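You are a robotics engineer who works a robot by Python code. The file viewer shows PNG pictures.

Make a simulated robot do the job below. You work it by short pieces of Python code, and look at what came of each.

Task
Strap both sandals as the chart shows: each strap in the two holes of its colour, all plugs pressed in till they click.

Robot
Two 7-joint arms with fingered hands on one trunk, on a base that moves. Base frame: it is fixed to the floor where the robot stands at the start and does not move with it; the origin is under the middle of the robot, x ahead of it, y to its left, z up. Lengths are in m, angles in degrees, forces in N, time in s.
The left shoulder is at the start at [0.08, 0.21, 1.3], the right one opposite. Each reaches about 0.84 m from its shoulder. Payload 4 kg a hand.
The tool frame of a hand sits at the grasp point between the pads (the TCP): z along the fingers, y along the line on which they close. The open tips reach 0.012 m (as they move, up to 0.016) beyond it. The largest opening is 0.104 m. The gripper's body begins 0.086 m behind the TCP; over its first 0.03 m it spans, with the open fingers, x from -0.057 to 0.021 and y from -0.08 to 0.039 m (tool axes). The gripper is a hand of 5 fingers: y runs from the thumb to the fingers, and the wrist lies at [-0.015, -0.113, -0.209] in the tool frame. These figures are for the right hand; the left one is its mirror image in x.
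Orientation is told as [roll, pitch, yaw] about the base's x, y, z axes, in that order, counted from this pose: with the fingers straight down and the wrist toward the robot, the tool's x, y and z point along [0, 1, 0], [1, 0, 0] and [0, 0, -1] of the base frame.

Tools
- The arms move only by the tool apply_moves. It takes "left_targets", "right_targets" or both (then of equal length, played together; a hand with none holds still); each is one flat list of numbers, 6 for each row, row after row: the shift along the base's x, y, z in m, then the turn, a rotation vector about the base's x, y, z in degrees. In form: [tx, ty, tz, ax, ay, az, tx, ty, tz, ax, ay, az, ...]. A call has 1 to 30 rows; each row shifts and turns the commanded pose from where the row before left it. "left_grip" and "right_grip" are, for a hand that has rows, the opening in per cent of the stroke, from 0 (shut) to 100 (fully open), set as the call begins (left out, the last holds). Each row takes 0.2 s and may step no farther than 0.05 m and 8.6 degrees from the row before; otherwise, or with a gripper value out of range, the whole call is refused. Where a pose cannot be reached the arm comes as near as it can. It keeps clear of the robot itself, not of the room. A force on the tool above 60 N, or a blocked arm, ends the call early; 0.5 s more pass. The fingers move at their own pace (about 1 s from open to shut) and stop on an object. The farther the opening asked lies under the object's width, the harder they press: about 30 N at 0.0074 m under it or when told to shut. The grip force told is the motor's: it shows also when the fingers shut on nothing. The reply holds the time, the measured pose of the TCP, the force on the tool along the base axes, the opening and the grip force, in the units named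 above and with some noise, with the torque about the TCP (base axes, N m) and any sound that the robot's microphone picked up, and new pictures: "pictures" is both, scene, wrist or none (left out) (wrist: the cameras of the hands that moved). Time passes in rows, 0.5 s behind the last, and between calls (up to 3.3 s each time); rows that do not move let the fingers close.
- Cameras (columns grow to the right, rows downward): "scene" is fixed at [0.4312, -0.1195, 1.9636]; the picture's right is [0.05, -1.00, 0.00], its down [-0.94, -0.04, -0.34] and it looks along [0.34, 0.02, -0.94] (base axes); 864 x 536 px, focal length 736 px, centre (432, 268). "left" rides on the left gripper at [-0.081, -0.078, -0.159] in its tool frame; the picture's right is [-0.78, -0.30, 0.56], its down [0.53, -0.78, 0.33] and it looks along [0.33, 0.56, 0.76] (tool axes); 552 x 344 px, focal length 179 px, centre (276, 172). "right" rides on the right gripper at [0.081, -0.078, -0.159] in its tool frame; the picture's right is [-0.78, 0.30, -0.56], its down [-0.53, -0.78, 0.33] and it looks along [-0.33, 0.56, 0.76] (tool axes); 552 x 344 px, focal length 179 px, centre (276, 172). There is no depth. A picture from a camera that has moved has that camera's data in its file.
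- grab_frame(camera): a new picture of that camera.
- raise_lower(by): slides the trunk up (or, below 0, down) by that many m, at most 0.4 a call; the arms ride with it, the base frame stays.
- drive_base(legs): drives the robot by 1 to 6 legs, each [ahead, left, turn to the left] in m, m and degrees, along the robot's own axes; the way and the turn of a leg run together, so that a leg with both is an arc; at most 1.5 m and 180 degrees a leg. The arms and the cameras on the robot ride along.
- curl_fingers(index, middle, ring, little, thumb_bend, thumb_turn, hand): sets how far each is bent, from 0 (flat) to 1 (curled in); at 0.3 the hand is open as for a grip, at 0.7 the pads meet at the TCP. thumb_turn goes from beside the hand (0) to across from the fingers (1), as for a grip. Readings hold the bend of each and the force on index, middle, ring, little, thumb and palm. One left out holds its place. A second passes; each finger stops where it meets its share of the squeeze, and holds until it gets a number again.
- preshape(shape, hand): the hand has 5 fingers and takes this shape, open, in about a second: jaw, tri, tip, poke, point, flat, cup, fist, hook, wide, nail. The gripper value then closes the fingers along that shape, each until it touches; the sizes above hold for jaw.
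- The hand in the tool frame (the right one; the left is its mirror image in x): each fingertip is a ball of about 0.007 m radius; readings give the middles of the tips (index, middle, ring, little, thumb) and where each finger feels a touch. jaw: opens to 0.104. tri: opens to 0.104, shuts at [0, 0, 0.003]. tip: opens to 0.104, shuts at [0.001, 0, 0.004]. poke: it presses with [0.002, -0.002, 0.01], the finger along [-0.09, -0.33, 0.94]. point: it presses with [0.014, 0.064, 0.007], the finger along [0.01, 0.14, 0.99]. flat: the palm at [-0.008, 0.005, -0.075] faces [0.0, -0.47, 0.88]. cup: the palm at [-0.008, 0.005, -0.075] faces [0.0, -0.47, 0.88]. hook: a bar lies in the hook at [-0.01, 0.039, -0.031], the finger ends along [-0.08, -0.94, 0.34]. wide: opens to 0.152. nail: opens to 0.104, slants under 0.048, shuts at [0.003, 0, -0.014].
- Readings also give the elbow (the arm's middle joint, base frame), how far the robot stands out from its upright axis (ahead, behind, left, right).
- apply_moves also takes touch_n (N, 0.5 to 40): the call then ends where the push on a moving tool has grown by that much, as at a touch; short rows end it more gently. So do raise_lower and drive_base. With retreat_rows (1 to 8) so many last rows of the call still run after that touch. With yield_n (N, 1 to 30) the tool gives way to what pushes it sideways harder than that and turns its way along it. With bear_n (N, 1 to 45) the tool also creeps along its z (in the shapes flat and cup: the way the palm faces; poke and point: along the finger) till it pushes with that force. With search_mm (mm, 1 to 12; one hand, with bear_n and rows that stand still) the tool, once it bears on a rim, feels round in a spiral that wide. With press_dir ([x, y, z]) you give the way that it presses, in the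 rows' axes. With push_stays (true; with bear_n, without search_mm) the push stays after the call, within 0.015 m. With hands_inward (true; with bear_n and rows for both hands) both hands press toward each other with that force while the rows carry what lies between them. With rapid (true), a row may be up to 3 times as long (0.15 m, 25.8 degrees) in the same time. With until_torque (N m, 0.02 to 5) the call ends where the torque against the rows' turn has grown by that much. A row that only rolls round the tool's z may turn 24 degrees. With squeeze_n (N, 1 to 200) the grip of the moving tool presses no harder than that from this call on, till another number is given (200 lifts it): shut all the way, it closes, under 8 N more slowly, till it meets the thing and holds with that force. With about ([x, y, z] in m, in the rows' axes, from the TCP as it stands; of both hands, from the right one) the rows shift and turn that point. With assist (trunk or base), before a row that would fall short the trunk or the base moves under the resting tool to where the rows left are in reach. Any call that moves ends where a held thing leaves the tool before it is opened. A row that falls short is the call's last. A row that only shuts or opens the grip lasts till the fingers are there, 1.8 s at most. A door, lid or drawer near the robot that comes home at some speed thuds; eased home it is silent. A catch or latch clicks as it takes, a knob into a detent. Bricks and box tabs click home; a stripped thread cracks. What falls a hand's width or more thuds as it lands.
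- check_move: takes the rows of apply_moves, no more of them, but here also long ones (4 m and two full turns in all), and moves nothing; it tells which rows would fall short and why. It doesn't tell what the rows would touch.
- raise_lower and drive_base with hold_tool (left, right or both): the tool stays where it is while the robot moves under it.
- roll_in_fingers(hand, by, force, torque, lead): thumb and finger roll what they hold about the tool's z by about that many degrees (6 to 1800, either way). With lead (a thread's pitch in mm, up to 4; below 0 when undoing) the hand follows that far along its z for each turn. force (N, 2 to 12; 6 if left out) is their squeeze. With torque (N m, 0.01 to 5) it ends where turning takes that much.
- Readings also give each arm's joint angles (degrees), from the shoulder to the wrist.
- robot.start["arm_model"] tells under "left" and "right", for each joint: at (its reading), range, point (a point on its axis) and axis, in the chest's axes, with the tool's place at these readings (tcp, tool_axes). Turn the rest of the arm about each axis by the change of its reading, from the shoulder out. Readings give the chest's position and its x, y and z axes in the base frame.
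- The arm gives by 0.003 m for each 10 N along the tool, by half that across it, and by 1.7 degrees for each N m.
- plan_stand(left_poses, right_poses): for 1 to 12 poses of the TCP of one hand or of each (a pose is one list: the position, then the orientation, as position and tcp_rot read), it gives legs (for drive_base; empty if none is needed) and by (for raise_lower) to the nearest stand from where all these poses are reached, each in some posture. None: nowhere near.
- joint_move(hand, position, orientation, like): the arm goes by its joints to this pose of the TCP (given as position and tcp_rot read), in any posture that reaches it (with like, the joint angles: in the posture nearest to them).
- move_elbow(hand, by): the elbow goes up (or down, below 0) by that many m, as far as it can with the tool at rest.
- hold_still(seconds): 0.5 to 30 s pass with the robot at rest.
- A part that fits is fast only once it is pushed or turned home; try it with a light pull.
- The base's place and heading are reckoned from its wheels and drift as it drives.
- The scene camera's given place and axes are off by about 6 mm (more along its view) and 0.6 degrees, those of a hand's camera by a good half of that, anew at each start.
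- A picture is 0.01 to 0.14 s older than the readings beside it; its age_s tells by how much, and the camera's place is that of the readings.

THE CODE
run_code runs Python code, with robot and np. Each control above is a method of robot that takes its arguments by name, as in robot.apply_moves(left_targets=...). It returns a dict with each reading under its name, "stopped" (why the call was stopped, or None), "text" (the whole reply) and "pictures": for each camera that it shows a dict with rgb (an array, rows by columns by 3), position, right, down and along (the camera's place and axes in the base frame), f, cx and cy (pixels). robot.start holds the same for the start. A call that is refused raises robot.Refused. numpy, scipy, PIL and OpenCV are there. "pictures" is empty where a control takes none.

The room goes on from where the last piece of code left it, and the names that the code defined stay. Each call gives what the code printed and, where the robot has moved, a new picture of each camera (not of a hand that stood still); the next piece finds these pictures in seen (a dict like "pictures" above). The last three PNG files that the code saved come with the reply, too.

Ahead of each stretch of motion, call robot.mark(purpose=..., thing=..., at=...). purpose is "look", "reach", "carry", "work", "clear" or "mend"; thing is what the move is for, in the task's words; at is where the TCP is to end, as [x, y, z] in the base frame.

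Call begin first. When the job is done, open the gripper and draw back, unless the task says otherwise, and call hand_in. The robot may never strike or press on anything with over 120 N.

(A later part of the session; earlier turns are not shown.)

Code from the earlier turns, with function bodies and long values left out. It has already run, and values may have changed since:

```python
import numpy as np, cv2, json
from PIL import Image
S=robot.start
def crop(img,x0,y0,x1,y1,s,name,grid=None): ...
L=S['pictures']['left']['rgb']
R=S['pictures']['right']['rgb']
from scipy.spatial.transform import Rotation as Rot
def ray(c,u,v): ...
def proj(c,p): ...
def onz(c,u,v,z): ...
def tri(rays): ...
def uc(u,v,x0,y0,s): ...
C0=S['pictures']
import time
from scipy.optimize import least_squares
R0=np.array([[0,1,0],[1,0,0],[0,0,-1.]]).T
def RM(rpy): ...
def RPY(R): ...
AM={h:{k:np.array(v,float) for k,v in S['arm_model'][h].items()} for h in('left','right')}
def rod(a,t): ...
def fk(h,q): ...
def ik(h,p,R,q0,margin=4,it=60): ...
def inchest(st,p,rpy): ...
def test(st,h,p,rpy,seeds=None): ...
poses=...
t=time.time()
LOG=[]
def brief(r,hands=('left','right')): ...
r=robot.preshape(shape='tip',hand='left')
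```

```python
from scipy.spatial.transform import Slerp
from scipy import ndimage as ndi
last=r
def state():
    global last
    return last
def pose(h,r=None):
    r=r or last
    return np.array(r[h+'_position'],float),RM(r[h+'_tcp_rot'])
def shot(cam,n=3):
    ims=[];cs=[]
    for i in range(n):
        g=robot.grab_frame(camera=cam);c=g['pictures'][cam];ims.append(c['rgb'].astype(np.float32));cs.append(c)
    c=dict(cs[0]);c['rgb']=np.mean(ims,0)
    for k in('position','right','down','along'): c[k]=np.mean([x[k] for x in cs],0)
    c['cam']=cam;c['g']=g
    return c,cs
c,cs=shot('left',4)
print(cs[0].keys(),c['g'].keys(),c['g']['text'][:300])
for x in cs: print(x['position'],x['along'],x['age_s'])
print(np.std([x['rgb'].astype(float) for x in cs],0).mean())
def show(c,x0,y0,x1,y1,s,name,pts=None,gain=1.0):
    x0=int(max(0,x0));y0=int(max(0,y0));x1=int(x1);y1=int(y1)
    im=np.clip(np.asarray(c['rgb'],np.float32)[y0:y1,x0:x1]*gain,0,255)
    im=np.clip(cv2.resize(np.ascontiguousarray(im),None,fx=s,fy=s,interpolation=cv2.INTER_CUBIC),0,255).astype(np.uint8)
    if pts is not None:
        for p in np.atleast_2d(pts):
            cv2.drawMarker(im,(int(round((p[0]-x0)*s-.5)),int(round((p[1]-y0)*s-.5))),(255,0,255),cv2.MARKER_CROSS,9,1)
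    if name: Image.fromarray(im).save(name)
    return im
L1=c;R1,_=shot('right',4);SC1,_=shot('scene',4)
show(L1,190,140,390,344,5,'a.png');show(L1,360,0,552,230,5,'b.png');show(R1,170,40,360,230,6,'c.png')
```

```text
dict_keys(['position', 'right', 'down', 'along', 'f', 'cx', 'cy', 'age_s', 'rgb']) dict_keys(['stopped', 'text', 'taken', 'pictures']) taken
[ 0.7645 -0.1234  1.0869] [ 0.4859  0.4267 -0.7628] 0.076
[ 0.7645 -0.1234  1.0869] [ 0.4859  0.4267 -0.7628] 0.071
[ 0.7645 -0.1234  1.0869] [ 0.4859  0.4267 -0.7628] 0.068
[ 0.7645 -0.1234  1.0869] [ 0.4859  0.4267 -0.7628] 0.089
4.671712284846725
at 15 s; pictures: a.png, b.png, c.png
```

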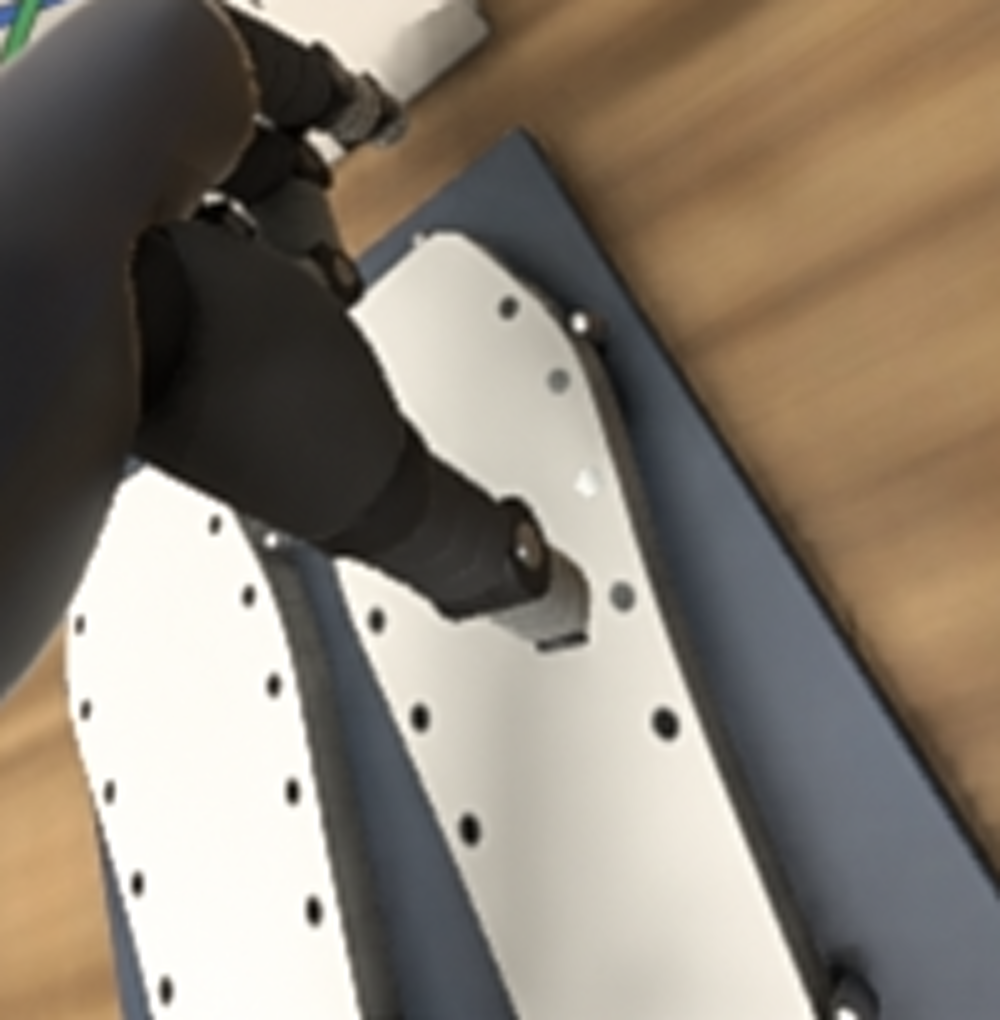

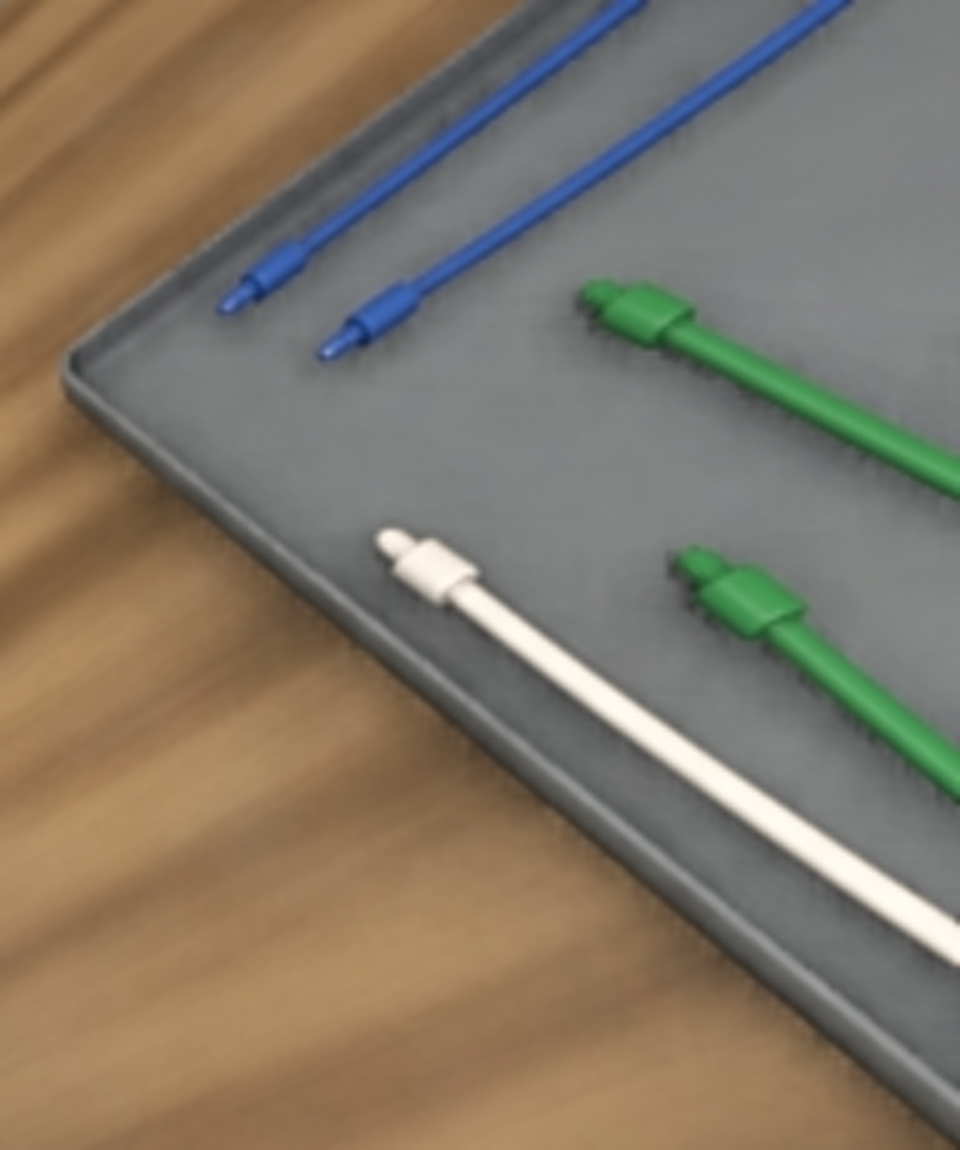

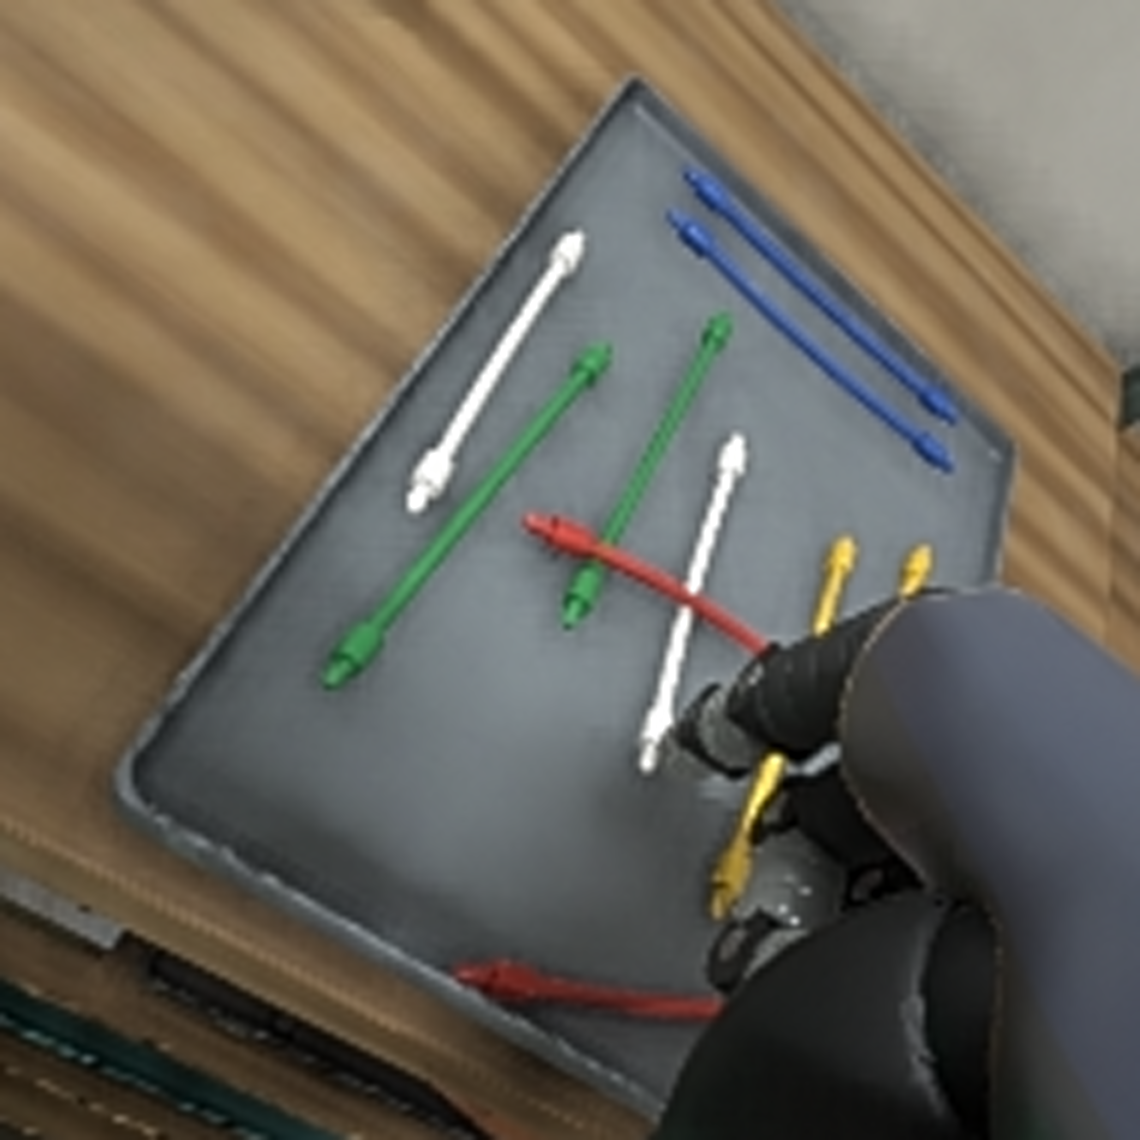

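```python
def camR(c):
    M=np.array([c['right'],c['down'],c['along']],float).T
    u,_,vt=np.linalg.svd(M);return u@vt
CAL={'scene':np.zeros(6),'left':np.zeros(6),'right':np.zeros(6),'odo':np.zeros(3)}
def cor(c,cal=None,extra=None):
    cal=cal or CAL
    x=cal[c['cam']] if extra is None else cal[c['cam']]+extra
    Rc=camR(c);p=np.array(c['position'])+Rc@x[:3];Rc=Rc@Rot.from_rotvec(x[3:]).as_matrix()
    if c.get('epoch',1)==0 and c['cam']!='scene':
        o=cal['odo'];Rz=rod(np.array([0,0,1.]),o[2]);p=Rz@p+[o[0],o[1],0];Rc=Rz@Rc
    d=dict(c);d.update(position=p,right=Rc[:,0],down=Rc[:,1],along=Rc[:,2]);return d
def samp(img,uv):
    uv=np.asarray(uv,np.float32)
    return cv2.remap(np.asarray(img,np.float32),uv[...,0]-.5,uv[...,1]-.5,cv2.INTER_LINEAR,borderMode=cv2.BORDER_REPLICATE)
gx=np.arange(-32,33)*0.00025;GX,GY=np.meshgrid(gx,gx);GR=np.hypot(GX,GY)
def findhole(cc,uv,z=0.85,rad=0.0058):
    p=onz(cc,uv[0],uv[1],z);g=np.asarray(cc['rgb'],np.float32).mean(2)
    for i in range(6):
        pt=samp(g,proj(cc,np.stack([p[0]+GX,p[1]+GY,0*GX+z],-1)))
        ring=(GR>rad-.0004)&(GR<rad+.0006);bg=np.percentile(pt[ring],60)
        d=bg-pt;mx=d[GR<rad].max();w=np.clip(d-0.25*mx,0,0.5*mx)*(GR<rad)
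        if w.sum()<=0:return None,0,0,0
        p=p+[(w*GX).sum()/w.sum(),(w*GY).sum()/w.sum(),0]
    dia=2*np.sqrt(((d>mx/2)&(GR<rad)).sum()*.00025**2/np.pi)
    return proj(cc,p),mx,dia,np.abs(pt[ring]-bg).max()/max(mx,1)
V={}
for k in('scene','left','right'):
    c=dict(C0[k]);c['cam']=k;c['epoch']=0;V[k+'0']=c
V['left1']=L1;V['right1']=R1;V['scene1']=SC1
OBS=[]  # view,point,uv,sigma
def addh(view,crp,d):
    for n,uv in d.items():
        u0=uc(*uv,*crp);u,mx,dia,q=findhole(cor(V[view]),u0)
        print(view,n,np.round(u-u0,2),round(mx),round(dia*1000,1),round(q,2),end=' | ')
        OBS.append((view,n,u,0.15 if q<0.3 else 0.4))
    print()
def addp(view,crp,d,s=0.4):
    for n,uv in d.items(): OBS.append((view,n,np.array(uc(*uv,*crp)),s))
# hole names: sole (A left, B right), column (l,r), row
addh('scene0',(225,215,5),dict(Br1=(802,215),Br2=(829,293),Br3=(829,378),Br4=(827,465),Br5=(829,552),Bl1=(573,264),Bl2=(568,349),Bl3=(581,431),Bl4=(608,512)))
addh('scene1',(225,215,5),dict(Ar1=(392,301),Ar2=(427,378),Ar3=(444,460),Ar4=(448,545),Ar5=(453,633),Al1=(159,349),Al2=(161,434),Al3=(192,513),Al4=(225,594),Al5=(254,676)))
addh('left0',(225,110,7),dict(Br1=(455,161),Br2=(502,190),Br3=(534,240),Br4=(569,295),Br5=(610,350),Bl3=(386,404),Bl4=(433,442),Bl5=(483,486),Ar3=(307,488),Ar4=(338,542),Ar5=(371,601)))
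addh('right0',(60,0,5),dict(Br1=(795,105),Br2=(790,134),Br3=(769,153),Br4=(748,174),Br5=(726,194),Bl2=(640,28),Bl3=(623,52),Bl4=(613,84),Bl5=(603,116),Ar4=(503,9),Ar5=(476,33)))
addh('left1',(190,140,5),dict(Br1=(508,307),Br2=(558,381),Br4=(622,596),Br5=(665,723),Bl3=(376,619),Bl4=(420,717),Bl5=(470,829),Ar1=(215,524),Ar2=(248,595),Ar3=(273,684),Ar4=(292,791),Ar5=(314,910),Al1=(79,624),Al2=(85,709),Al3=(109,792),Al4=(137,882),Al5=(166,990)))
# plugs: collar middles; f = far/right end, n = near/left end
addp('scene0',(490,150,4),dict(w1f=(123,380),w1n=(184,694),g1f=(210,461),g1n=(235,864),g2f=(273,299),g2n=(336,680),w2f=(367,427),w2n=(457,743),y1f=(514,412),y1n=(582,803),y2f=(594,334),y2n=(653,720),b1n=(195,213),b1f=(538,167),b2n=(173,140),b2f=(512,95),r1n=(297,653),r1f=(640,555),r2n=(473,1007),r2f=(768,806)),0.3)
addp('left0',(310,0,5),dict(w1f=(237,365),w1n=(476,474),g1f=(351,347),g1n=(665,539),g2f=(309,242),g2n=(612,358),w2f=(459,226),w2n=(803,296),y1f=(587,112),y1n=(1030,216),y2f=(602,24),y2n=(1025,109),b1n=(208,263),b2n=(162,251),r1n=(550,379),r1f=(842,49),r2n=(1126,437)))
addp('right0',(60,0,5),dict(w1f=(1078,361),w1n=(1046,486),g1f=(1101,420),g1n=(1038,571),w2f=(1173,462),w2n=(1163,603),y1f=(1234,511),y1n=(1208,665),y2f=(1271,513),y2n=(1248,657)),0.6)
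addp('left1',(360,0,5),dict(w1f=(436,571),g1f=(751,601),g2f=(646,314),b1n=(386,312),b2n=(274,270)))
addp('right1',(170,40,6),dict(w1f=(566,253),w1n=(433,469),g1f=(592,365),g1n=(358,647),g2f=(716,333),g2n=(584,586),w2f=(733,457),y1f=(842,556),b1n=(693,234),b1f=(926,449),b2n=(708,191),b2f=(933,401),r1n=(571,535),r2n=(512,981)))
PT={}
def ba(verbose=True,pv=(0.0005,0.12)):
    names=sorted({o[1] for o in OBS});vs=sorted({o[0] for o in OBS if V[o[0]]['cam']!='scene'})
    for n in names:
        if n not in PT:
            o=[o for o in OBS if o[1]==n][0];PT[n]=onz(cor(V[o[0]]),*o[2],0.85 if n[0] in 'AB' else 0.825)
    byv={}
    for o in OBS: byv.setdefault(o[0],[]).append(o)
    byv={v:(np.array([names.index(o[1]) for o in l]),np.array([o[2] for o in l]),np.array([o[3] for o in l])) for v,l in byv.items()}
    hi=np.array([n[0] in 'AB' for n in names]);ti=np.array([n[0] in 'wgyb' or n[:2]=='r2' for n in names])&np.array([len(n)==3 for n in names])
    def un(x):
        cal={'scene':x[0:6],'left':x[6:12],'right':x[12:18],'odo':x[18:21]}
        ex={v:x[23+6*i:29+6*i] for i,v in enumerate(vs)}
        return cal,x[21],x[22],ex,x[23+6*len(vs):].reshape(-1,3)
    def f(x,rep=False):
        cal,zs,zt,ex,P=un(x);res=[]
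        for v,(ix,uv,sg) in byv.items():
            e=proj(cor(V[v],cal,ex.get(v)),P[ix])-uv
            if rep: print(v,len(ix),'rms',np.sqrt((e**2).mean()).round(2),'worst',names[ix[np.abs(e).max(1).argmax()]],np.abs(e).max().round(2),'' if v not in ex else (ex[v][:3]*1000).round(1).tolist()+np.degrees(ex[v][3:]).round(2).tolist())
            res.append((e/sg[:,None]).ravel())
        d=np.radians(1)
        res+=[cal['scene']/np.r_[.006,.006,.01,[.6*d]*3],cal['left']/np.r_[.003,.003,.005,[.35*d]*3],cal['right']/np.r_[.003,.003,.005,[.35*d]*3],cal['odo']/[.005,.005,.5*d]]
        res+=[e/np.r_[[pv[0]]*3,[pv[1]*d]*3] for e in ex.values()]
        res+=[(P[hi,2]-zs)/.0001,(P[ti,2]-zt)/.0008]
        return np.concatenate(res)
    x0=np.r_[CAL['scene'],CAL['left'],CAL['right'],CAL['odo'],.85,.825,np.zeros(6*len(vs)),np.ravel([PT[n] for n in names])]
    s=least_squares(f,x0,x_scale=1e-3,loss='soft_l1',f_scale=2.5,max_nfev=30)
    cal,zs,zt,ex,P=un(s.x);CAL.update({k:v.copy() for k,v in cal.items()})
    for n,p in zip(names,P):PT[n]=p.copy()
    sd=np.sqrt(np.diag(np.linalg.inv(s.jac.T@s.jac)))
    if verbose:
        f(s.x,True)
        for i,k in enumerate(('scene','left','right')):print(k,(CAL[k][:3]*1000).round(1),np.degrees(CAL[k][3:]).round(2),'sd',(sd[6*i:6*i+3]*1000).round(1),np.degrees(sd[6*i+3:6*i+6]).round(2))
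        print('odo',CAL['odo'],'zs',round(zs,4),'zt',round(zt,4),'sd',sd[21:23],'pt sd',sd[23+6*len(vs):].reshape(-1,3).mean(0))
    return zs,zt
ZS,ZT=ba()
for n in sorted(PT):print(n,PT[n],end='; ')
```

```text
scene0 Br1 [0.11 0.19] 214 5.7 0.05 | scene0 Br2 [0.08 0.13] 215 5.7 0.03 | scene0 Br3 [0.03 0.12] 200 5.8 0.05 | scene0 Br4 [-0.    0.01] 198 5.8 0.04 | scene0 Br5 [0.17 0.06] 208 5.7 0.05 | scene0 Bl1 [0.02 0.12] 210 5.8 0.03 | scene0 Bl2 [-0.01  0.13] 211 5.9 0.07 | scene0 Bl3 [-0.01  0.2 ] 162 6.0 0.06 | scene0 Bl4 [-0.12  0.16] 155 6.1 0.07 | 
scene1 Ar1 [-0.01  0.06] 199 6.0 0.04 | scene1 Ar2 [-0.07  0.01] 199 5.9 0.04 | scene1 Ar3 [-0.06 -0.05] 195 6.0 0.04 | scene1 Ar4 [-0.02  0.09] 194 6.0 0.02 | scene1 Ar5 [-0.1 -0. ] 193 6.1 0.04 | scene1 Al1 [0.01 0.23] 154 6.4 0.06 | scene1 Al2 [0.04 0.01] 112 6.6 0.06 | scene1 Al3 [0.02 0.09] 91 6.5 0.06 | scene1 Al4 [ 0.   -0.11] 93 6.5 0.06 | scene1 Al5 [-0.11 -0.04] 110 6.5 0.04 | 
left0 Br1 [-0.03  0.08] 99 6.5 0.41 | left0 Br2 [ 0.05 -0.01] 120 5.9 0.13 | left0 Br3 [0.04 0.16] 144 5.7 0.09 | left0 Br4 [0.02 0.13] 148 5.5 0.1 | left0 Br5 [0.01 0.22] 150 5.6 0.08 | left0 Bl3 [0.01 0.02] 117 5.8 0.18 | left0 Bl4 [0.06 0.06] 108 6.1 0.11 | left0 Bl5 [ 0.05 -0.05] 127 5.8 0.1 | left0 Ar3 [0.11 0.07] 111 6.3 0.12 | left0 Ar4 [0.08 0.18] 137 5.3 0.12 | left0 Ar5 [0.05 0.19] 117 6.2 0.13 | 
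right0 Br1 [-0.13  0.07] 122 5.7 0.22 | right0 Br2 [0.05 0.07] 136 6.2 0.26 | right0 Br3 [0.2  0.09] 131 6.2 0.24 | right0 Br4 [-0.06 -0.23] 137 5.2 0.18 | right0 Br5 [0.13 0.24] 154 5.9 0.21 | right0 Bl2 [-0.13  0.17] 139 5.4 0.16 | right0 Bl3 [-0.13  0.15] 127 5.5 0.14 | right0 Bl4 [ 0.07 -0.05] 126 5.5 0.15 | right0 Bl5 [ 0.04 -0.04] 133 5.8 0.13 | right0 Ar4 [0.21 0.29] 148 5.7 0.21 | right0 Ar5 [0.02 0.05] 152 5.6 0.18 | 
left1 Br1 [0.04 0.07] 137 6.2 0.09 | left1 Br2 [ 0.12 -0.27] 88 6.4 0.17 | left1 Br4 [0.04 0.09] 135 6.3 0.07 | left1 Br5 [0.03 0.11] 202 6.2 0.05 | left1 Bl3 [0.07 0.24] 202 5.6 0.06 | left1 Bl4 [-0.05  0.12] 197 5.9 0.07 | left1 Bl5 [-0.1   0.12] 179 6.0 0.08 | left1 Ar1 [-0.06  0.06] 170 5.6 0.24 | left1 Ar2 [0.08 0.11] 199 5.4 0.04 | left1 Ar3 [0.1 0.2] 212 5.4 0.02 | left1 Ar4 [0.06 0.08] 233 5.2 0.01 | left1 Ar5 [-0.11  0.15] 234 5.4 0.01 | left1 Al1 [0.07 0.09] 141 6.0 0.32 | left1 Al2 [0.02 0.12] 167 5.5 0.24 | left1 Al3 [ 0.03 -0.05] 168 5.7 0.2 | left1 Al4 [0.02 0.33] 226 5.0 0.18 | left1 Al5 [-0.08  0.07] 213 5.3 0.09 | 
scene0 29 rms 0.18 worst g1f 0.92 
scene1 10 rms 0.03 worst Al2 0.06 
left0 28 rms 0.24 worst r1n 0.9 [0.1, 0.1, -0.1, -0.01, 0.08, 0.06]
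right0 21 rms 0.29 worst g1n 1.13 [0.0, -0.2, 0.0, 0.05, -0.03, -0.03]
left1 22 rms 0.15 worst g1f 0.68 [-0.2, -0.1, 0.0, -0.02, -0.07, -0.04]
right1 14 rms 0.33 worst r1n 1.04 [-0.0, 0.2, -0.0, -0.05, 0.06, 0.06]
scene [-2.2 -3.7  2.6] [-0.14 -0.71 -0.43] sd [4.5 4.3 5.4] [0.22 0.23 0.24]
left [-0.6  0.8 -3. ] [-0.27  0.07  0.12] sd [2.3 2.3 3.3] [0.18 0.15 0.2 ]
right [0.3 0.9 3.1] [-0.01  0.27  0.23] sd [2.3 2.4 3.2] [0.19 0.17 0.21]
odo [-0.0019  0.0002  0.0023] zs 0.8507 zt 0.8281 sd [0.0037 0.0038] pt sd [0.0032 0.0028 0.0038]
Al1 [0.7951 0.194  0.8507]; Al2 [0.7671 0.1894 0.8507]; Al3 [0.7418 0.176  0.8507]; Al4 [0.7166 0.1622 0.8507]; Al5 [0.6909 0.1498 0.8507]; Ar1 [0.8156 0.1215 0.8507]; Ar2 [0.7904 0.1074 0.8507]; Ar3 [0.7637 0.099  0.8507]; Ar4 [0.7358 0.0944 0.8507]; Ar5 [0.708  0.0898 0.8507]; Bl1 [0.8313 0.0647 0.8507]; Bl2 [0.8025 0.0633 0.8507]; Bl3 [0.7753 0.0565 0.8507]; Bl4 [0.7493 0.0455 0.8507]; Bl5 [0.7232 0.0348 0.8507]; Br1 [ 0.8521 -0.0076  0.8507]; Br2 [ 0.8261 -0.0186  0.8507]; Br3 [ 0.7973 -0.0206  0.8507]; Br4 [ 0.7687 -0.0221  0.8507]; Br5 [ 0.7404 -0.0251  0.8507]; b1f [ 1.0031 -0.4018  0.8277]; b1n [ 0.9736 -0.2563  0.8283]; b2f [ 1.0367 -0.3917  0.828 ]; b2n [ 1.0078 -0.2463  0.8279]; g1f [ 0.8606 -0.264   0.8279]; g1n [ 0.6943 -0.2749  0.8276]; g2f [ 0.9361 -0.2896  0.8276]; g2n [ 0.7719 -0.3142  0.8284]; r1f [ 0.8288 -0.4361  0.8337]; r1n [ 0.7823 -0.2984  0.8287]; r2f [ 0.7297 -0.483   0.8281]; r2n [ 0.6444 -0.3658  0.8279]; w1f [ 0.8956 -0.2279  0.8283]; w1n [ 0.7625 -0.254   0.8284]; w2f [ 0.8807 -0.3277  0.8285]; w2n [ 0.7484 -0.3621  0.8279]; y1f [ 0.8903 -0.3888  0.8281]; y1n [ 0.7264 -0.4107  0.8281]; y2f [ 0.9272 -0.4226  0.8281]; y2n [ 0.7621 -0.4398  0.8282];
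at 15 s; pictures: none, as the robot has not moved
```

```python
def rect(c,cx,cy,z,w,h,res=0.0005,ang=0):
    # top view: up = +x, left = +y
    cc=cor(c);a=(np.arange(int(h/res))+.5)*res-h/2;b=(np.arange(int(w/res))+.5)*res-w/2
    B,A=np.meshgrid(b,a);t=np.radians(ang)
    P=np.stack([cx-A*np.cos(t)+B*np.sin(t),cy-A*np.sin(t)-B*np.cos(t),0*A+z],-1)
    uv=proj(cc,P).astype(np.float32)
    return np.clip(cv2.remap(np.asarray(c['rgb'],np.float32),uv[...,0]-.5,uv[...,1]-.5,cv2.INTER_CUBIC),0,255).astype(np.uint8)
for view,crp,pts in [('left1',(360,0,5),[(65,378),(500,740),(950,1110)]),('right1',(170,40,6),[(628,85),(400,385),(125,765)]),('scene0',(490,150,4),[(42,122),(110,560),(188,1045)])]:
    for z in(0.828,0.832,0.836):
        P=np.array([onz(cor(V[view]),*uc(*p,*crp),z) for p in pts]);k=np.polyfit(P[:,0],P[:,1],1)
        print(view,z,'rim y at w1f',np.polyval(k,.8956).round(4),'at w1n',np.polyval(k,.7625).round(4),np.degrees(np.arctan(k[0])).round(1))
ims=[rect(V[v],0.8956,-0.2279,0.828,0.08,0.1,0.0002,10) for v in('scene1','left1','right1')]
Image.fromarray(np.hstack(ims)).save('a.png')
ims=[rect(V[v],0.69,-0.43,0.828,0.18,0.16,0.0003,9) for v in('scene0','left0')]
Image.fromarray(np.hstack(ims)).save('b.png')
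```

```text
left1 0.828 rim y at w1f -0.2095 at w1n -0.2321 9.6
left1 0.832 rim y at w1f -0.2078 at w1n -0.2304 9.6
left1 0.836 rim y at w1f -0.2062 at w1n -0.2288 9.6
right1 0.828 rim y at w1f -0.2086 at w1n -0.231 9.5
right1 0.832 rim y at w1f -0.2088 at w1n -0.2312 9.5
right1 0.836 rim y at w1f -0.2091 at w1n -0.2314 9.5
scene0 0.828 rim y at w1f -0.2107 at w1n -0.2332 9.6
scene0 0.832 rim y at w1f -0.2101 at w1n -0.2326 9.6
scene0 0.836 rim y at w1f -0.2095 at w1n -0.232 9.6
at 15 s; pictures: a.png, b.png
```

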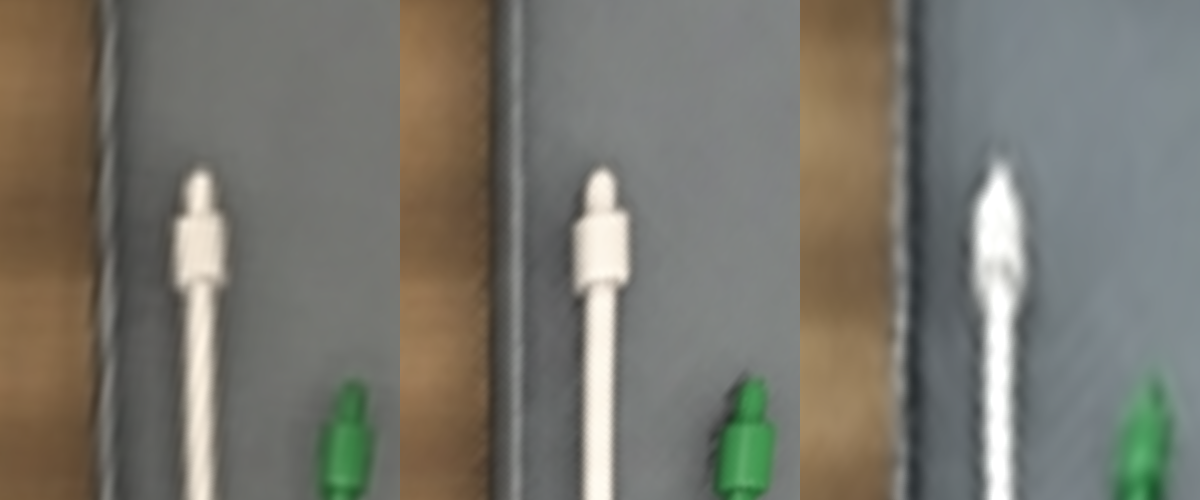

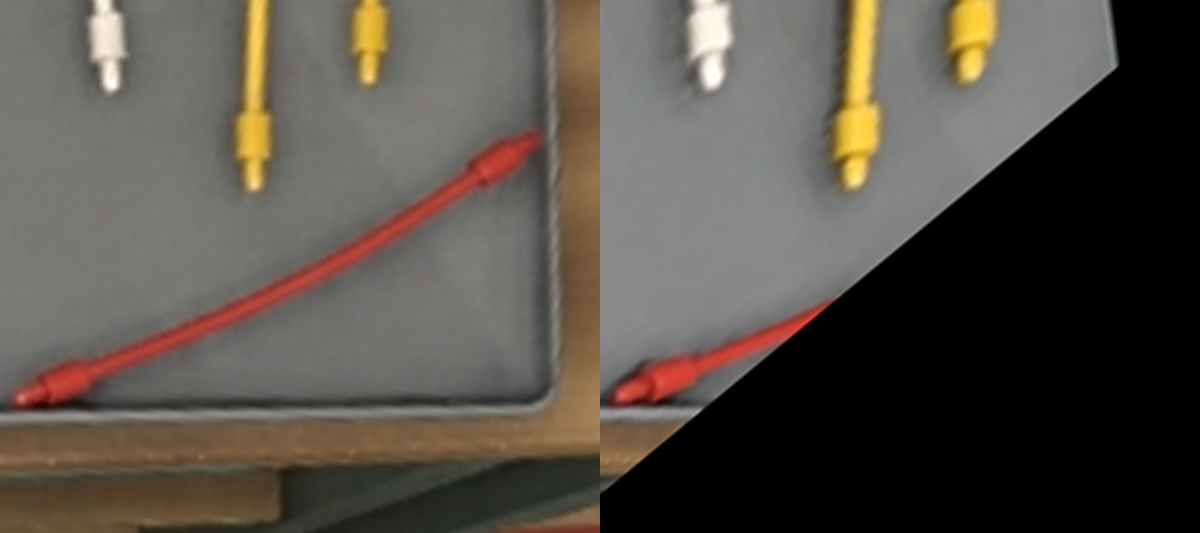

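```python
from scipy.interpolate import PchipInterpolator
def dense(start,wps,vmax,wmax):
    P=np.array([start[0]]+[w[0] for w in wps],float);Rs=Rot.from_matrix(np.array([start[1]]+[w[1] for w in wps]))
    seg=np.maximum(np.linalg.norm(np.diff(P,axis=0),axis=1)/vmax,np.degrees((Rs[1:]*Rs[:-1].inv()).magnitude())/wmax)+1e-6
    T=np.r_[0,np.cumsum(seg)]
    return T,(PchipInterpolator(T,P) if len(T)>2 else (lambda t:P[0]+np.outer(np.asarray(t)/T[-1],P[1]-P[0]))),Slerp(T,Rs)
def ease(n):
    w=np.ones(n)
    if n>=4:w[0]=w[-1]=0.5
    return np.r_[0,np.cumsum(w)]/w.sum()
def plan(paths,vmax=0.04,wmax=7.5,nmin=1):
    D={h:dense(pose(h),w,vmax,wmax) for h,w in paths.items()}
    n=max(nmin,max(int(np.ceil(d[0][-1]-1e-3)) for d in D.values()));n+=(n>=4)
    while True:
        out={};ok=True
        for h,(T,fp,fr) in D.items():
            t=np.clip(ease(n)*T[-1],0,T[-1]);P=fp(t);Rs=fr(t)
            rows=np.c_[np.diff(P,axis=0),np.degrees((Rs[1:]*Rs[:-1].inv()).as_rotvec())]
            if np.linalg.norm(rows[:,:3],axis=1).max()>0.0495 or np.linalg.norm(rows[:,3:],axis=1).max()>8.5: ok=False
            out[h]=(rows,P,Rs.as_matrix())
        if ok:return out
        n+=1
def chk(paths,**k):
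    pl=plan(paths,**k)
    for h,(rows,P,Rs) in pl.items():
        q=np.array(last[h+'_joint angles']);Cx=np.array(last['chest axes']).T;cp=np.array(last['chest position']);mx=0;el=[]
        for p,Rr in zip(P,Rs):
            q,e,pts=ik(h,Cx.T@(p-cp),Cx.T@Rr,q,it=25);mx=max(mx,e);el.append(Cx@pts[3]+cp)
        print(h,len(rows),'rows; model err',round(mx,4),'q end',q.round(),'elbow',el[-1].round(2))
    r=robot.check_move(**{h+'_targets':v[0].ravel().tolist() for h,v in pl.items()});print(r['text'][:500])
def snd(r):
    return [l for l in r['text'].split('\n') if any(w in l.lower() for w in('sound','click','heard','thud','micro','stop','short','sank','search','touch'))]
def run(rows,grips=None,quiet=False,**kw):
    global last
    a={h+'_targets':np.asarray(v,float).ravel().tolist() for h,v in rows.items()}
    for h,g in (grips or {}).items():a[h+'_grip']=float(g)
    r=robot.apply_moves(**a,**kw);last=r;LOG.append(r)
    if not quiet:
        for h in rows:
            print(f"t{r['t']} {h}",r[h+'_position'],r[h+'_tcp_rot'],'F',r[h+'_contact_force'],'w',r[h+'_gripper_width'],'gf',r[h+'_gripper_force'],'tips',r[h+'_fingertips'][0],r[h+'_fingertips'][4],'ff',r[h+'_finger forces'])
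    extra={k:v for k,v in r.items() if k not in S and k!='pictures'}
    if r['stopped'] or extra:print('   STOP:',r['stopped'],extra)
    return r
def go(paths,grips=None,vmax=0.04,wmax=7.5,nmin=1,**kw):
    pl=plan(paths,vmax,wmax,nmin);n=len(next(iter(pl.values()))[0])
    for i in range(0,n,30):
        r=run({h:v[0][i:i+30] for h,v in pl.items()},grips if i==0 else None,**kw)
        if r['stopped']:break
    return r
pre=PT['w1f']+[0,0,0.045]
paths={'right':[(np.array([0.80,-0.27,0.92]),RM([-30,0,70])),(pre,RM([-47,0,100]))],'left':[(np.array([0.72,0.33,0.96]),RM([5,0,0]))]}
chk(paths)
```

```text
right 15 rows; model err 0.0001 q end [  49.   44.  -58.   76.   75.  -57. -108.] elbow [ 0.5  -0.46  0.96]
left 15 rows; model err 0.0 q end [  17.   45.   13.   89.   10. -101.  -36.] elbow [0.46 0.18 0.95]
every row is in reach
left fingertips at the last pose, as now bent (base frame): [[0.774, 0.331, 0.959], [0.714, 0.335, 1.009], [0.71, 0.35, 1.018], [0.71, 0.361, 1.026], [0.658, 0.33, 0.959]]
right fingertips at the last pose, as now bent (base frame): [[0.886, -0.169, 0.872], [0.867, -0.235, 0.912], [0.873, -0.238, 0.929], [0.876, -0.239, 0.942], [0.907, -0.285, 0.872]]
at 17 s; pictures: scene
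```

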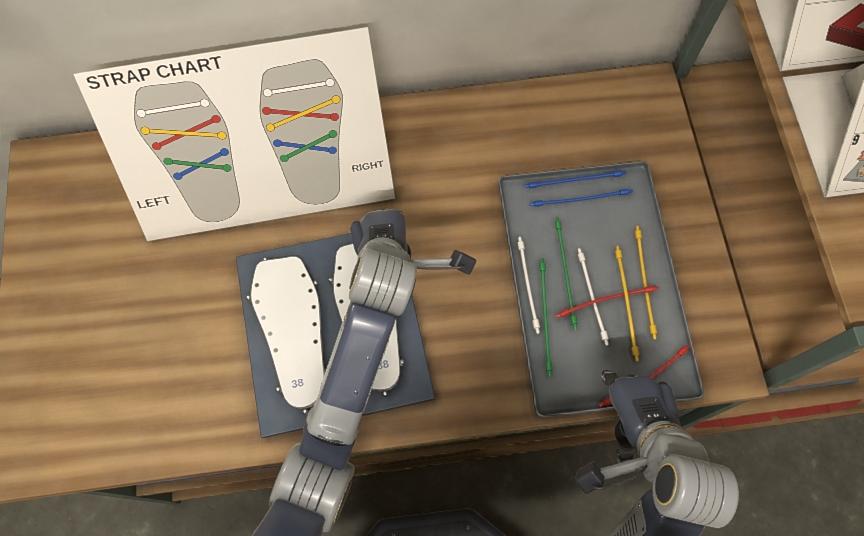

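```python
robot.mark(purpose='reach',thing='white strap',at=pre.tolist())
r=go(paths,{'right':21,'left':30})
print(r['text'])
```

```text
t22.0 right [0.8941, -0.2248, 0.8726] [-47.0, 0.1, 100.1] F [-1.2, -0.1, -0.1] w 0.0234 gf 0.1 tips [-0.0002, 0.0179, 0.0043] [-0.0002, -0.0193, 0.0028] ff [0.0, 0.0, 0.0, 0.0, 0.1, 0.1]
t22.0 left [0.7188, 0.3295, 0.9605] [5.1, -0.1, 0.2] F [-0.2, 0.3, 0.9] w 0.0291 gf 0.1 tips [0.0005, 0.0219, 0.0048] [-0.0001, -0.0236, 0.0039] ff [0.0, 0.1, 0.0, 0.0, 0.0, 0.0]
   STOP: None {"left joints allow a turn about the tool's z of": [110.0, -170.0], "right joints allow a turn about the tool's z of": [80.0, -210.0]}
t: 22.0
left_position: [0.7188, 0.3295, 0.9605]
left_tcp_rot: [5.1, -0.1, 0.2]
left_contact_force: [-0.2, 0.3, 0.9]
left_ft_torque: [-0.01, -0.04, 0.01]
left_gripper_width: 0.0291
left_gripper_force: 0.1
left_shape: tip
left_bend: [0.58, 0.93, 0.95, 0.96, 0.59, 1.0]
left_finger forces: [0.0, 0.1, 0.0, 0.0, 0.0, 0.0]
left_fingertips: [[0.0005, 0.0219, 0.0048], [0.0085, -0.0034, -0.0472], [0.0248, -0.007, -0.0558], [0.0359, -0.0083, -0.0621], [-0.0001, -0.0236, 0.0039]]
left_joint angles: [20.2, 44.1, 8.0, 90.1, 12.9, -100.6, -33.0]
left_elbow: [0.4511, 0.1894, 0.9482]
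right_position: [0.8941, -0.2248, 0.8726]
right_tcp_rot: [-47.0, 0.1, 100.1]
right_contact_force: [-1.2, -0.1, -0.1]
right_ft_torque: [0.0, -0.01, 0.0]
right_gripper_width: 0.0234
right_gripper_force: 0.1
right_shape: tip
right_bend: [0.61, 0.93, 0.95, 0.96, 0.61, 1.0]
right_finger forces: [0.0, 0.0, 0.0, 0.0, 0.1, 0.1]
right_fingertips: [[-0.0002, 0.0179, 0.0043], [-0.0092, -0.0036, -0.0481], [-0.0247, -0.0065, -0.0552], [-0.0362, -0.0086, -0.0619], [-0.0002, -0.0193, 0.0028]]
right_joint angles: [12.2, 31.7, 5.5, 76.9, 46.8, -79.4, -120.7]
right_elbow: [0.4962, -0.3242, 0.9135]
left joints allow a turn about the tool's z of: [110.0, -170.0]
right joints allow a turn about the tool's z of: [80.0, -210.0]
trunk travel left (down, up): [-0.555, 0.285]
robot x, y, heading: [0.2372, -0.1258, 10.0]
stands out: [0.644, 0.27, 0.43, 0.383]
chest position: [0.2428, -0.1262, 1.1805]
chest axes: [[0.9848, 0.1738, -0.0028], [-0.1738, 0.9848, -0.0003], [0.0027, 0.0007, 1.0]]
at 22 s; pictures: scene, right, left
```

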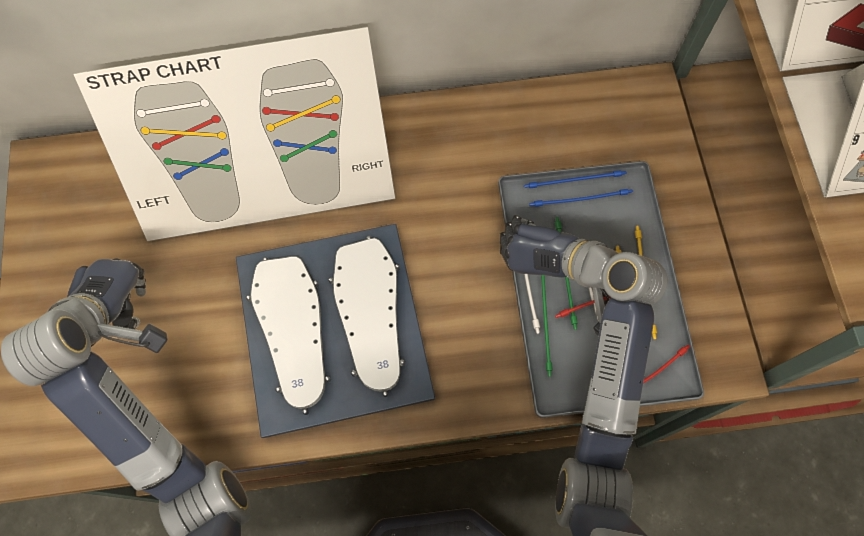

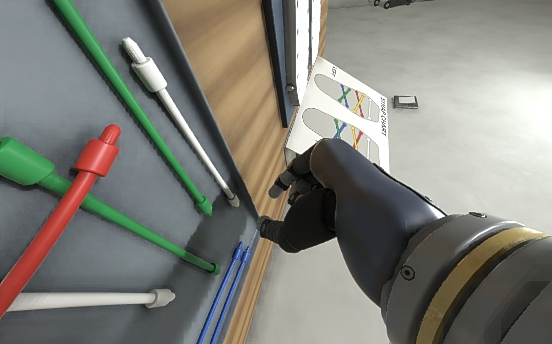

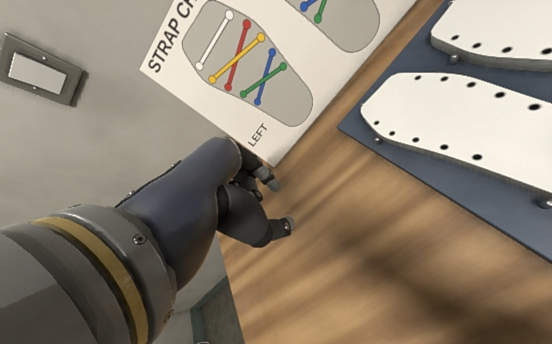

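```python
S["left joints allow a turn about the tool's z of"]=0;S["right joints allow a turn about the tool's z of"]=0
V['right2'],_=shot('right',3);V['left2'],_=shot('left',3);V['scene2'],_=shot('scene',3)
# camera mount in the tool frame (nominal)
MT={}
for h in('left','right'):
    p,Rr=pose(h,S);c=C0[h];MT[h]=(Rr.T@(c['position']-p),Rr.T@camR(c));print(h,MT[h][0])
    p,Rr=pose(h);c=r['pictures'].get(h) or V[h+'2'];print(Rr.T@(c['position']-p),np.degrees(Rot.from_matrix(MT[h][1].T@Rr.T@camR(c)).as_rotvec()))
HN=[n for n in sorted(PT) if n[0] in 'AB']
def autoh(view,names=None,maxd=2.5,qmax=0.35):
    cc=cor(V[view]);H,W=cc['rgb'].shape[:2];got=[]
    for n in names or HN:
        if (PT[n]-cc['position'])@cc['along']<0.03:continue
        u0=proj(cc,PT[n])
        if not(8<u0[0]<W-8 and 6<u0[1]<H-6):continue
        if -ray(cc,*u0)[1][2]<0.35:continue
        u,mx,dia,q=findhole(cc,u0,ZS)
        if u is None or mx<60 or q>qmax or not .0046<dia<.0068 or np.linalg.norm(u-u0)>maxd:continue
        OBS.append((view,n,u,0.15 if q<0.2 else 0.3));got.append((n,np.round(u-u0,1).tolist()))
    print(view,got)
autoh('scene2');autoh('left2',maxd=5)
cc=cor(V['right2']);names=['w1f','w1n','g1f','g2f','g2n','w2f','r1n','b1n','b2n']
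P=proj(cc,np.array([PT[n] for n in names]));print(dict(zip(names,P.round(1).tolist())))
show(V['right2'],140,150,330,320,6,'a.png',P)
show(V['right2'],0,20,190,200,5,'b.png',P)
```

```text
left [-0.0809 -0.0778 -0.1593]
[-0.0793 -0.0772 -0.1582] [0.0611 0.0565 0.034 ]
right [ 0.0824 -0.0766 -0.1589]
[ 0.0796 -0.0793 -0.1591] [ 0.1397 -0.0932 -0.129 ]
scene2 [('Al1', [-0.0, -0.0]), ('Al2', [-0.0, -0.1]), ('Al3', [-0.0, -0.0]), ('Al4', [-0.0, -0.0]), ('Al5', [-0.0, -0.0]), ('Ar1', [-0.0, -0.0]), ('Ar2', [0.0, 0.0]), ('Ar3', [0.0, -0.0]), ('Ar4', [0.0, -0.0]), ('Ar5', [-0.0, 0.0]), ('Bl1', [0.0, -0.0]), ('Bl2', [-0.1, -0.0]), ('Bl3', [-0.0, -0.0]), ('Bl4', [-0.0, 0.0]), ('Bl5', [0.0, 0.0]), ('Br1', [0.1, 0.1]), ('Br2', [-0.1, 0.1]), ('Br3', [0.0, -0.0]), ('Br4', [0.1, 0.0]), ('Br5', [0.0, 0.1])]
left2 [('Al1', [-0.8, -0.2]), ('Al2', [-0.9, -0.4]), ('Al3', [-1.3, -0.4]), ('Al4', [-1.5, -0.5]), ('Al5', [-2.0, -0.5]), ('Ar1', [-1.0, 0.0]), ('Ar2', [-1.2, -0.0]), ('Ar3', [-1.6, -0.1]), ('Ar4', [-1.9, -0.1]), ('Ar5', [-2.5, -0.2]), ('Bl1', [-1.3, 0.2]), ('Bl2', [-1.6, 0.3]), ('Bl3', [-1.8, 0.2])]
{'w1f': [233.7, 197.8], 'w1n': [150.6, 71.1], 'g1f': [203.7, 203.7], 'g2f': [213.8, 267.9], 'g2n': [17.1, 156.0], 'w2f': [159.4, 295.8], 'r1n': [92.7, 153.2], 'b1n': [237.0, 252.5], 'b2n': [244.9, 255.9]}
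at 22 s; pictures: a.png, b.png
```

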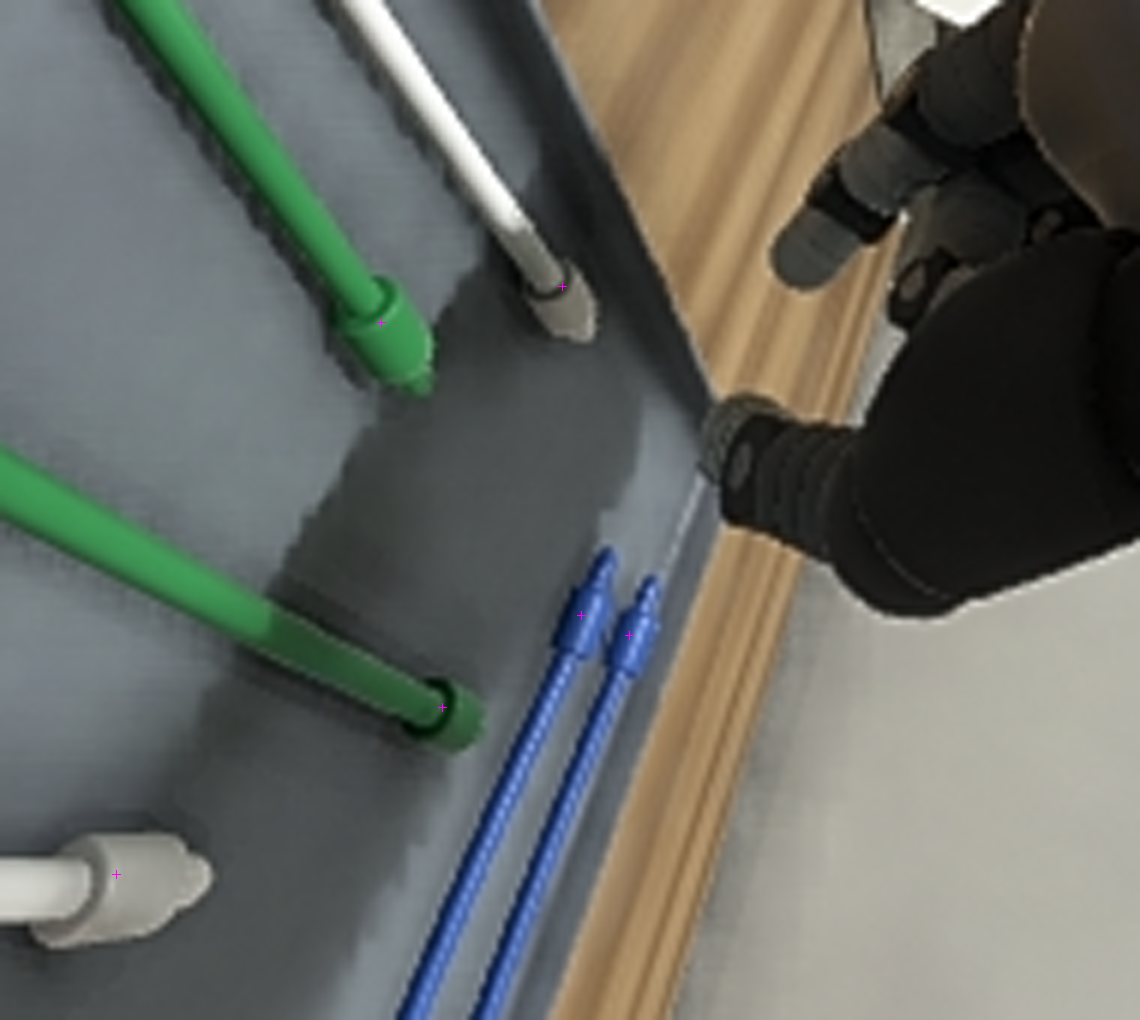

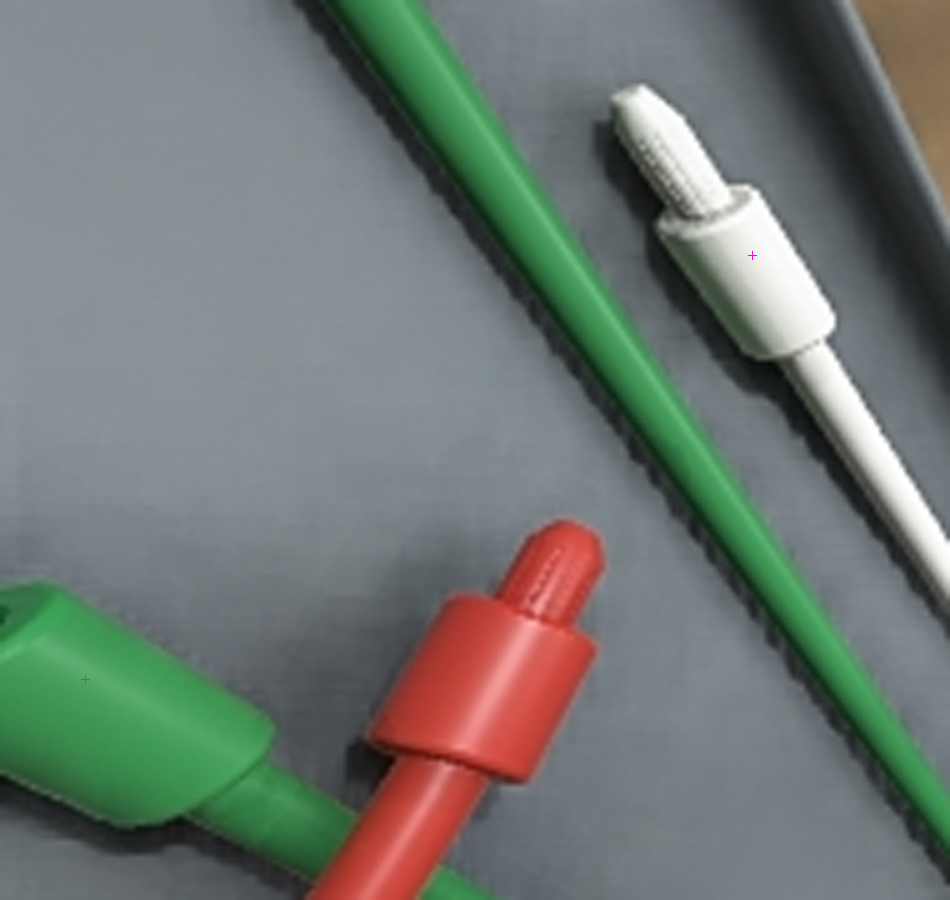

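```python
A=[]
for i in range(6):
    r=robot.hold_still(seconds=0.5);A.append(r['right_position']+r['right_tcp_rot']+r['left_position']+r['left_tcp_rot']);print(A[-1],r['right_joint angles'],r['chest position'],r['right_fingertips'][0],r['right_fingertips'][4],r['right_gripper_width'])
last=r
for h in('right','left'):
    c,_=shot(h,1);print(c['position'],V[h+'2']['position'],C0[h]['position'])
    Rt=camR(c)@MT[h][1].T;print(c['position']-Rt@np.array([0.081*(1 if h=='right' else -1),-.078,-.159]),RPY(Rt))
```

```text
[0.8943, -0.2252, 0.8729, -47.2, 0.1, 100.0, 0.7188, 0.3296, 0.9605, 5.1, -0.1, 0.2] [12.2, 31.7, 5.5, 76.9, 46.8, -79.5, -120.7] [0.2429, -0.1262, 1.1805] [-0.0002, 0.0179, 0.0043] [-0.0002, -0.0193, 0.0028] 0.0234
[0.8943, -0.2251, 0.8729, -47.2, 0.1, 100.0, 0.7189, 0.3296, 0.9605, 5.1, -0.1, 0.2] [12.2, 31.7, 5.5, 76.9, 46.8, -79.5, -120.7] [0.2429, -0.1262, 1.1805] [-0.0002, 0.0179, 0.0043] [-0.0002, -0.0193, 0.0028] 0.0234
[0.8943, -0.2251, 0.8729, -47.2, 0.1, 100.0, 0.7189, 0.3296, 0.9605, 5.1, -0.1, 0.2] [12.2, 31.7, 5.5, 76.9, 46.8, -79.5, -120.7] [0.2429, -0.1262, 1.1805] [-0.0002, 0.0179, 0.0043] [-0.0002, -0.0193, 0.0028] 0.0234
[0.8943, -0.2251, 0.8729, -47.2, 0.1, 100.0, 0.7189, 0.3296, 0.9605, 5.1, -0.1, 0.2] [12.2, 31.7, 5.5, 76.9, 46.8, -79.5, -120.7] [0.2429, -0.1262, 1.1805] [-0.0002, 0.0179, 0.0043] [-0.0002, -0.0193, 0.0028] 0.0234
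[0.8943, -0.2251, 0.8729, -47.2, 0.1, 100.0, 0.7189, 0.3296, 0.9605, 5.1, -0.1, 0.2] [12.2, 31.7, 5.5, 76.9, 46.8, -79.5, -120.7] [0.2429, -0.1262, 1.1805] [-0.0002, 0.0179, 0.0043] [-0.0002, -0.0193, 0.0028] 0.0234
[0.8943, -0.2251, 0.8729, -47.2, 0.1, 100.0, 0.7189, 0.3296, 0.9605, 5.1, -0.1, 0.2] [12.2, 31.7, 5.5, 76.9, 46.8, -79.5, -120.7] [0.2429, -0.1262, 1.1805] [-0.0002, 0.0179, 0.0043] [-0.0002, -0.0193, 0.0028] 0.0234
[ 0.7401 -0.333   0.9232] [ 0.74   -0.3327  0.923 ] [ 0.2431 -0.2025  1.2108]
[ 0.895  -0.226   0.8736] [-46.9754   0.2417 100.2403]
[0.6418 0.2362 1.111 ] [0.6417 0.2362 1.1109] [ 0.5177 -0.0874  1.2074]
[0.7199 0.3311 0.9599] [ 5.0601 -0.1031  0.1232]
at 25 s; pictures: scene
```

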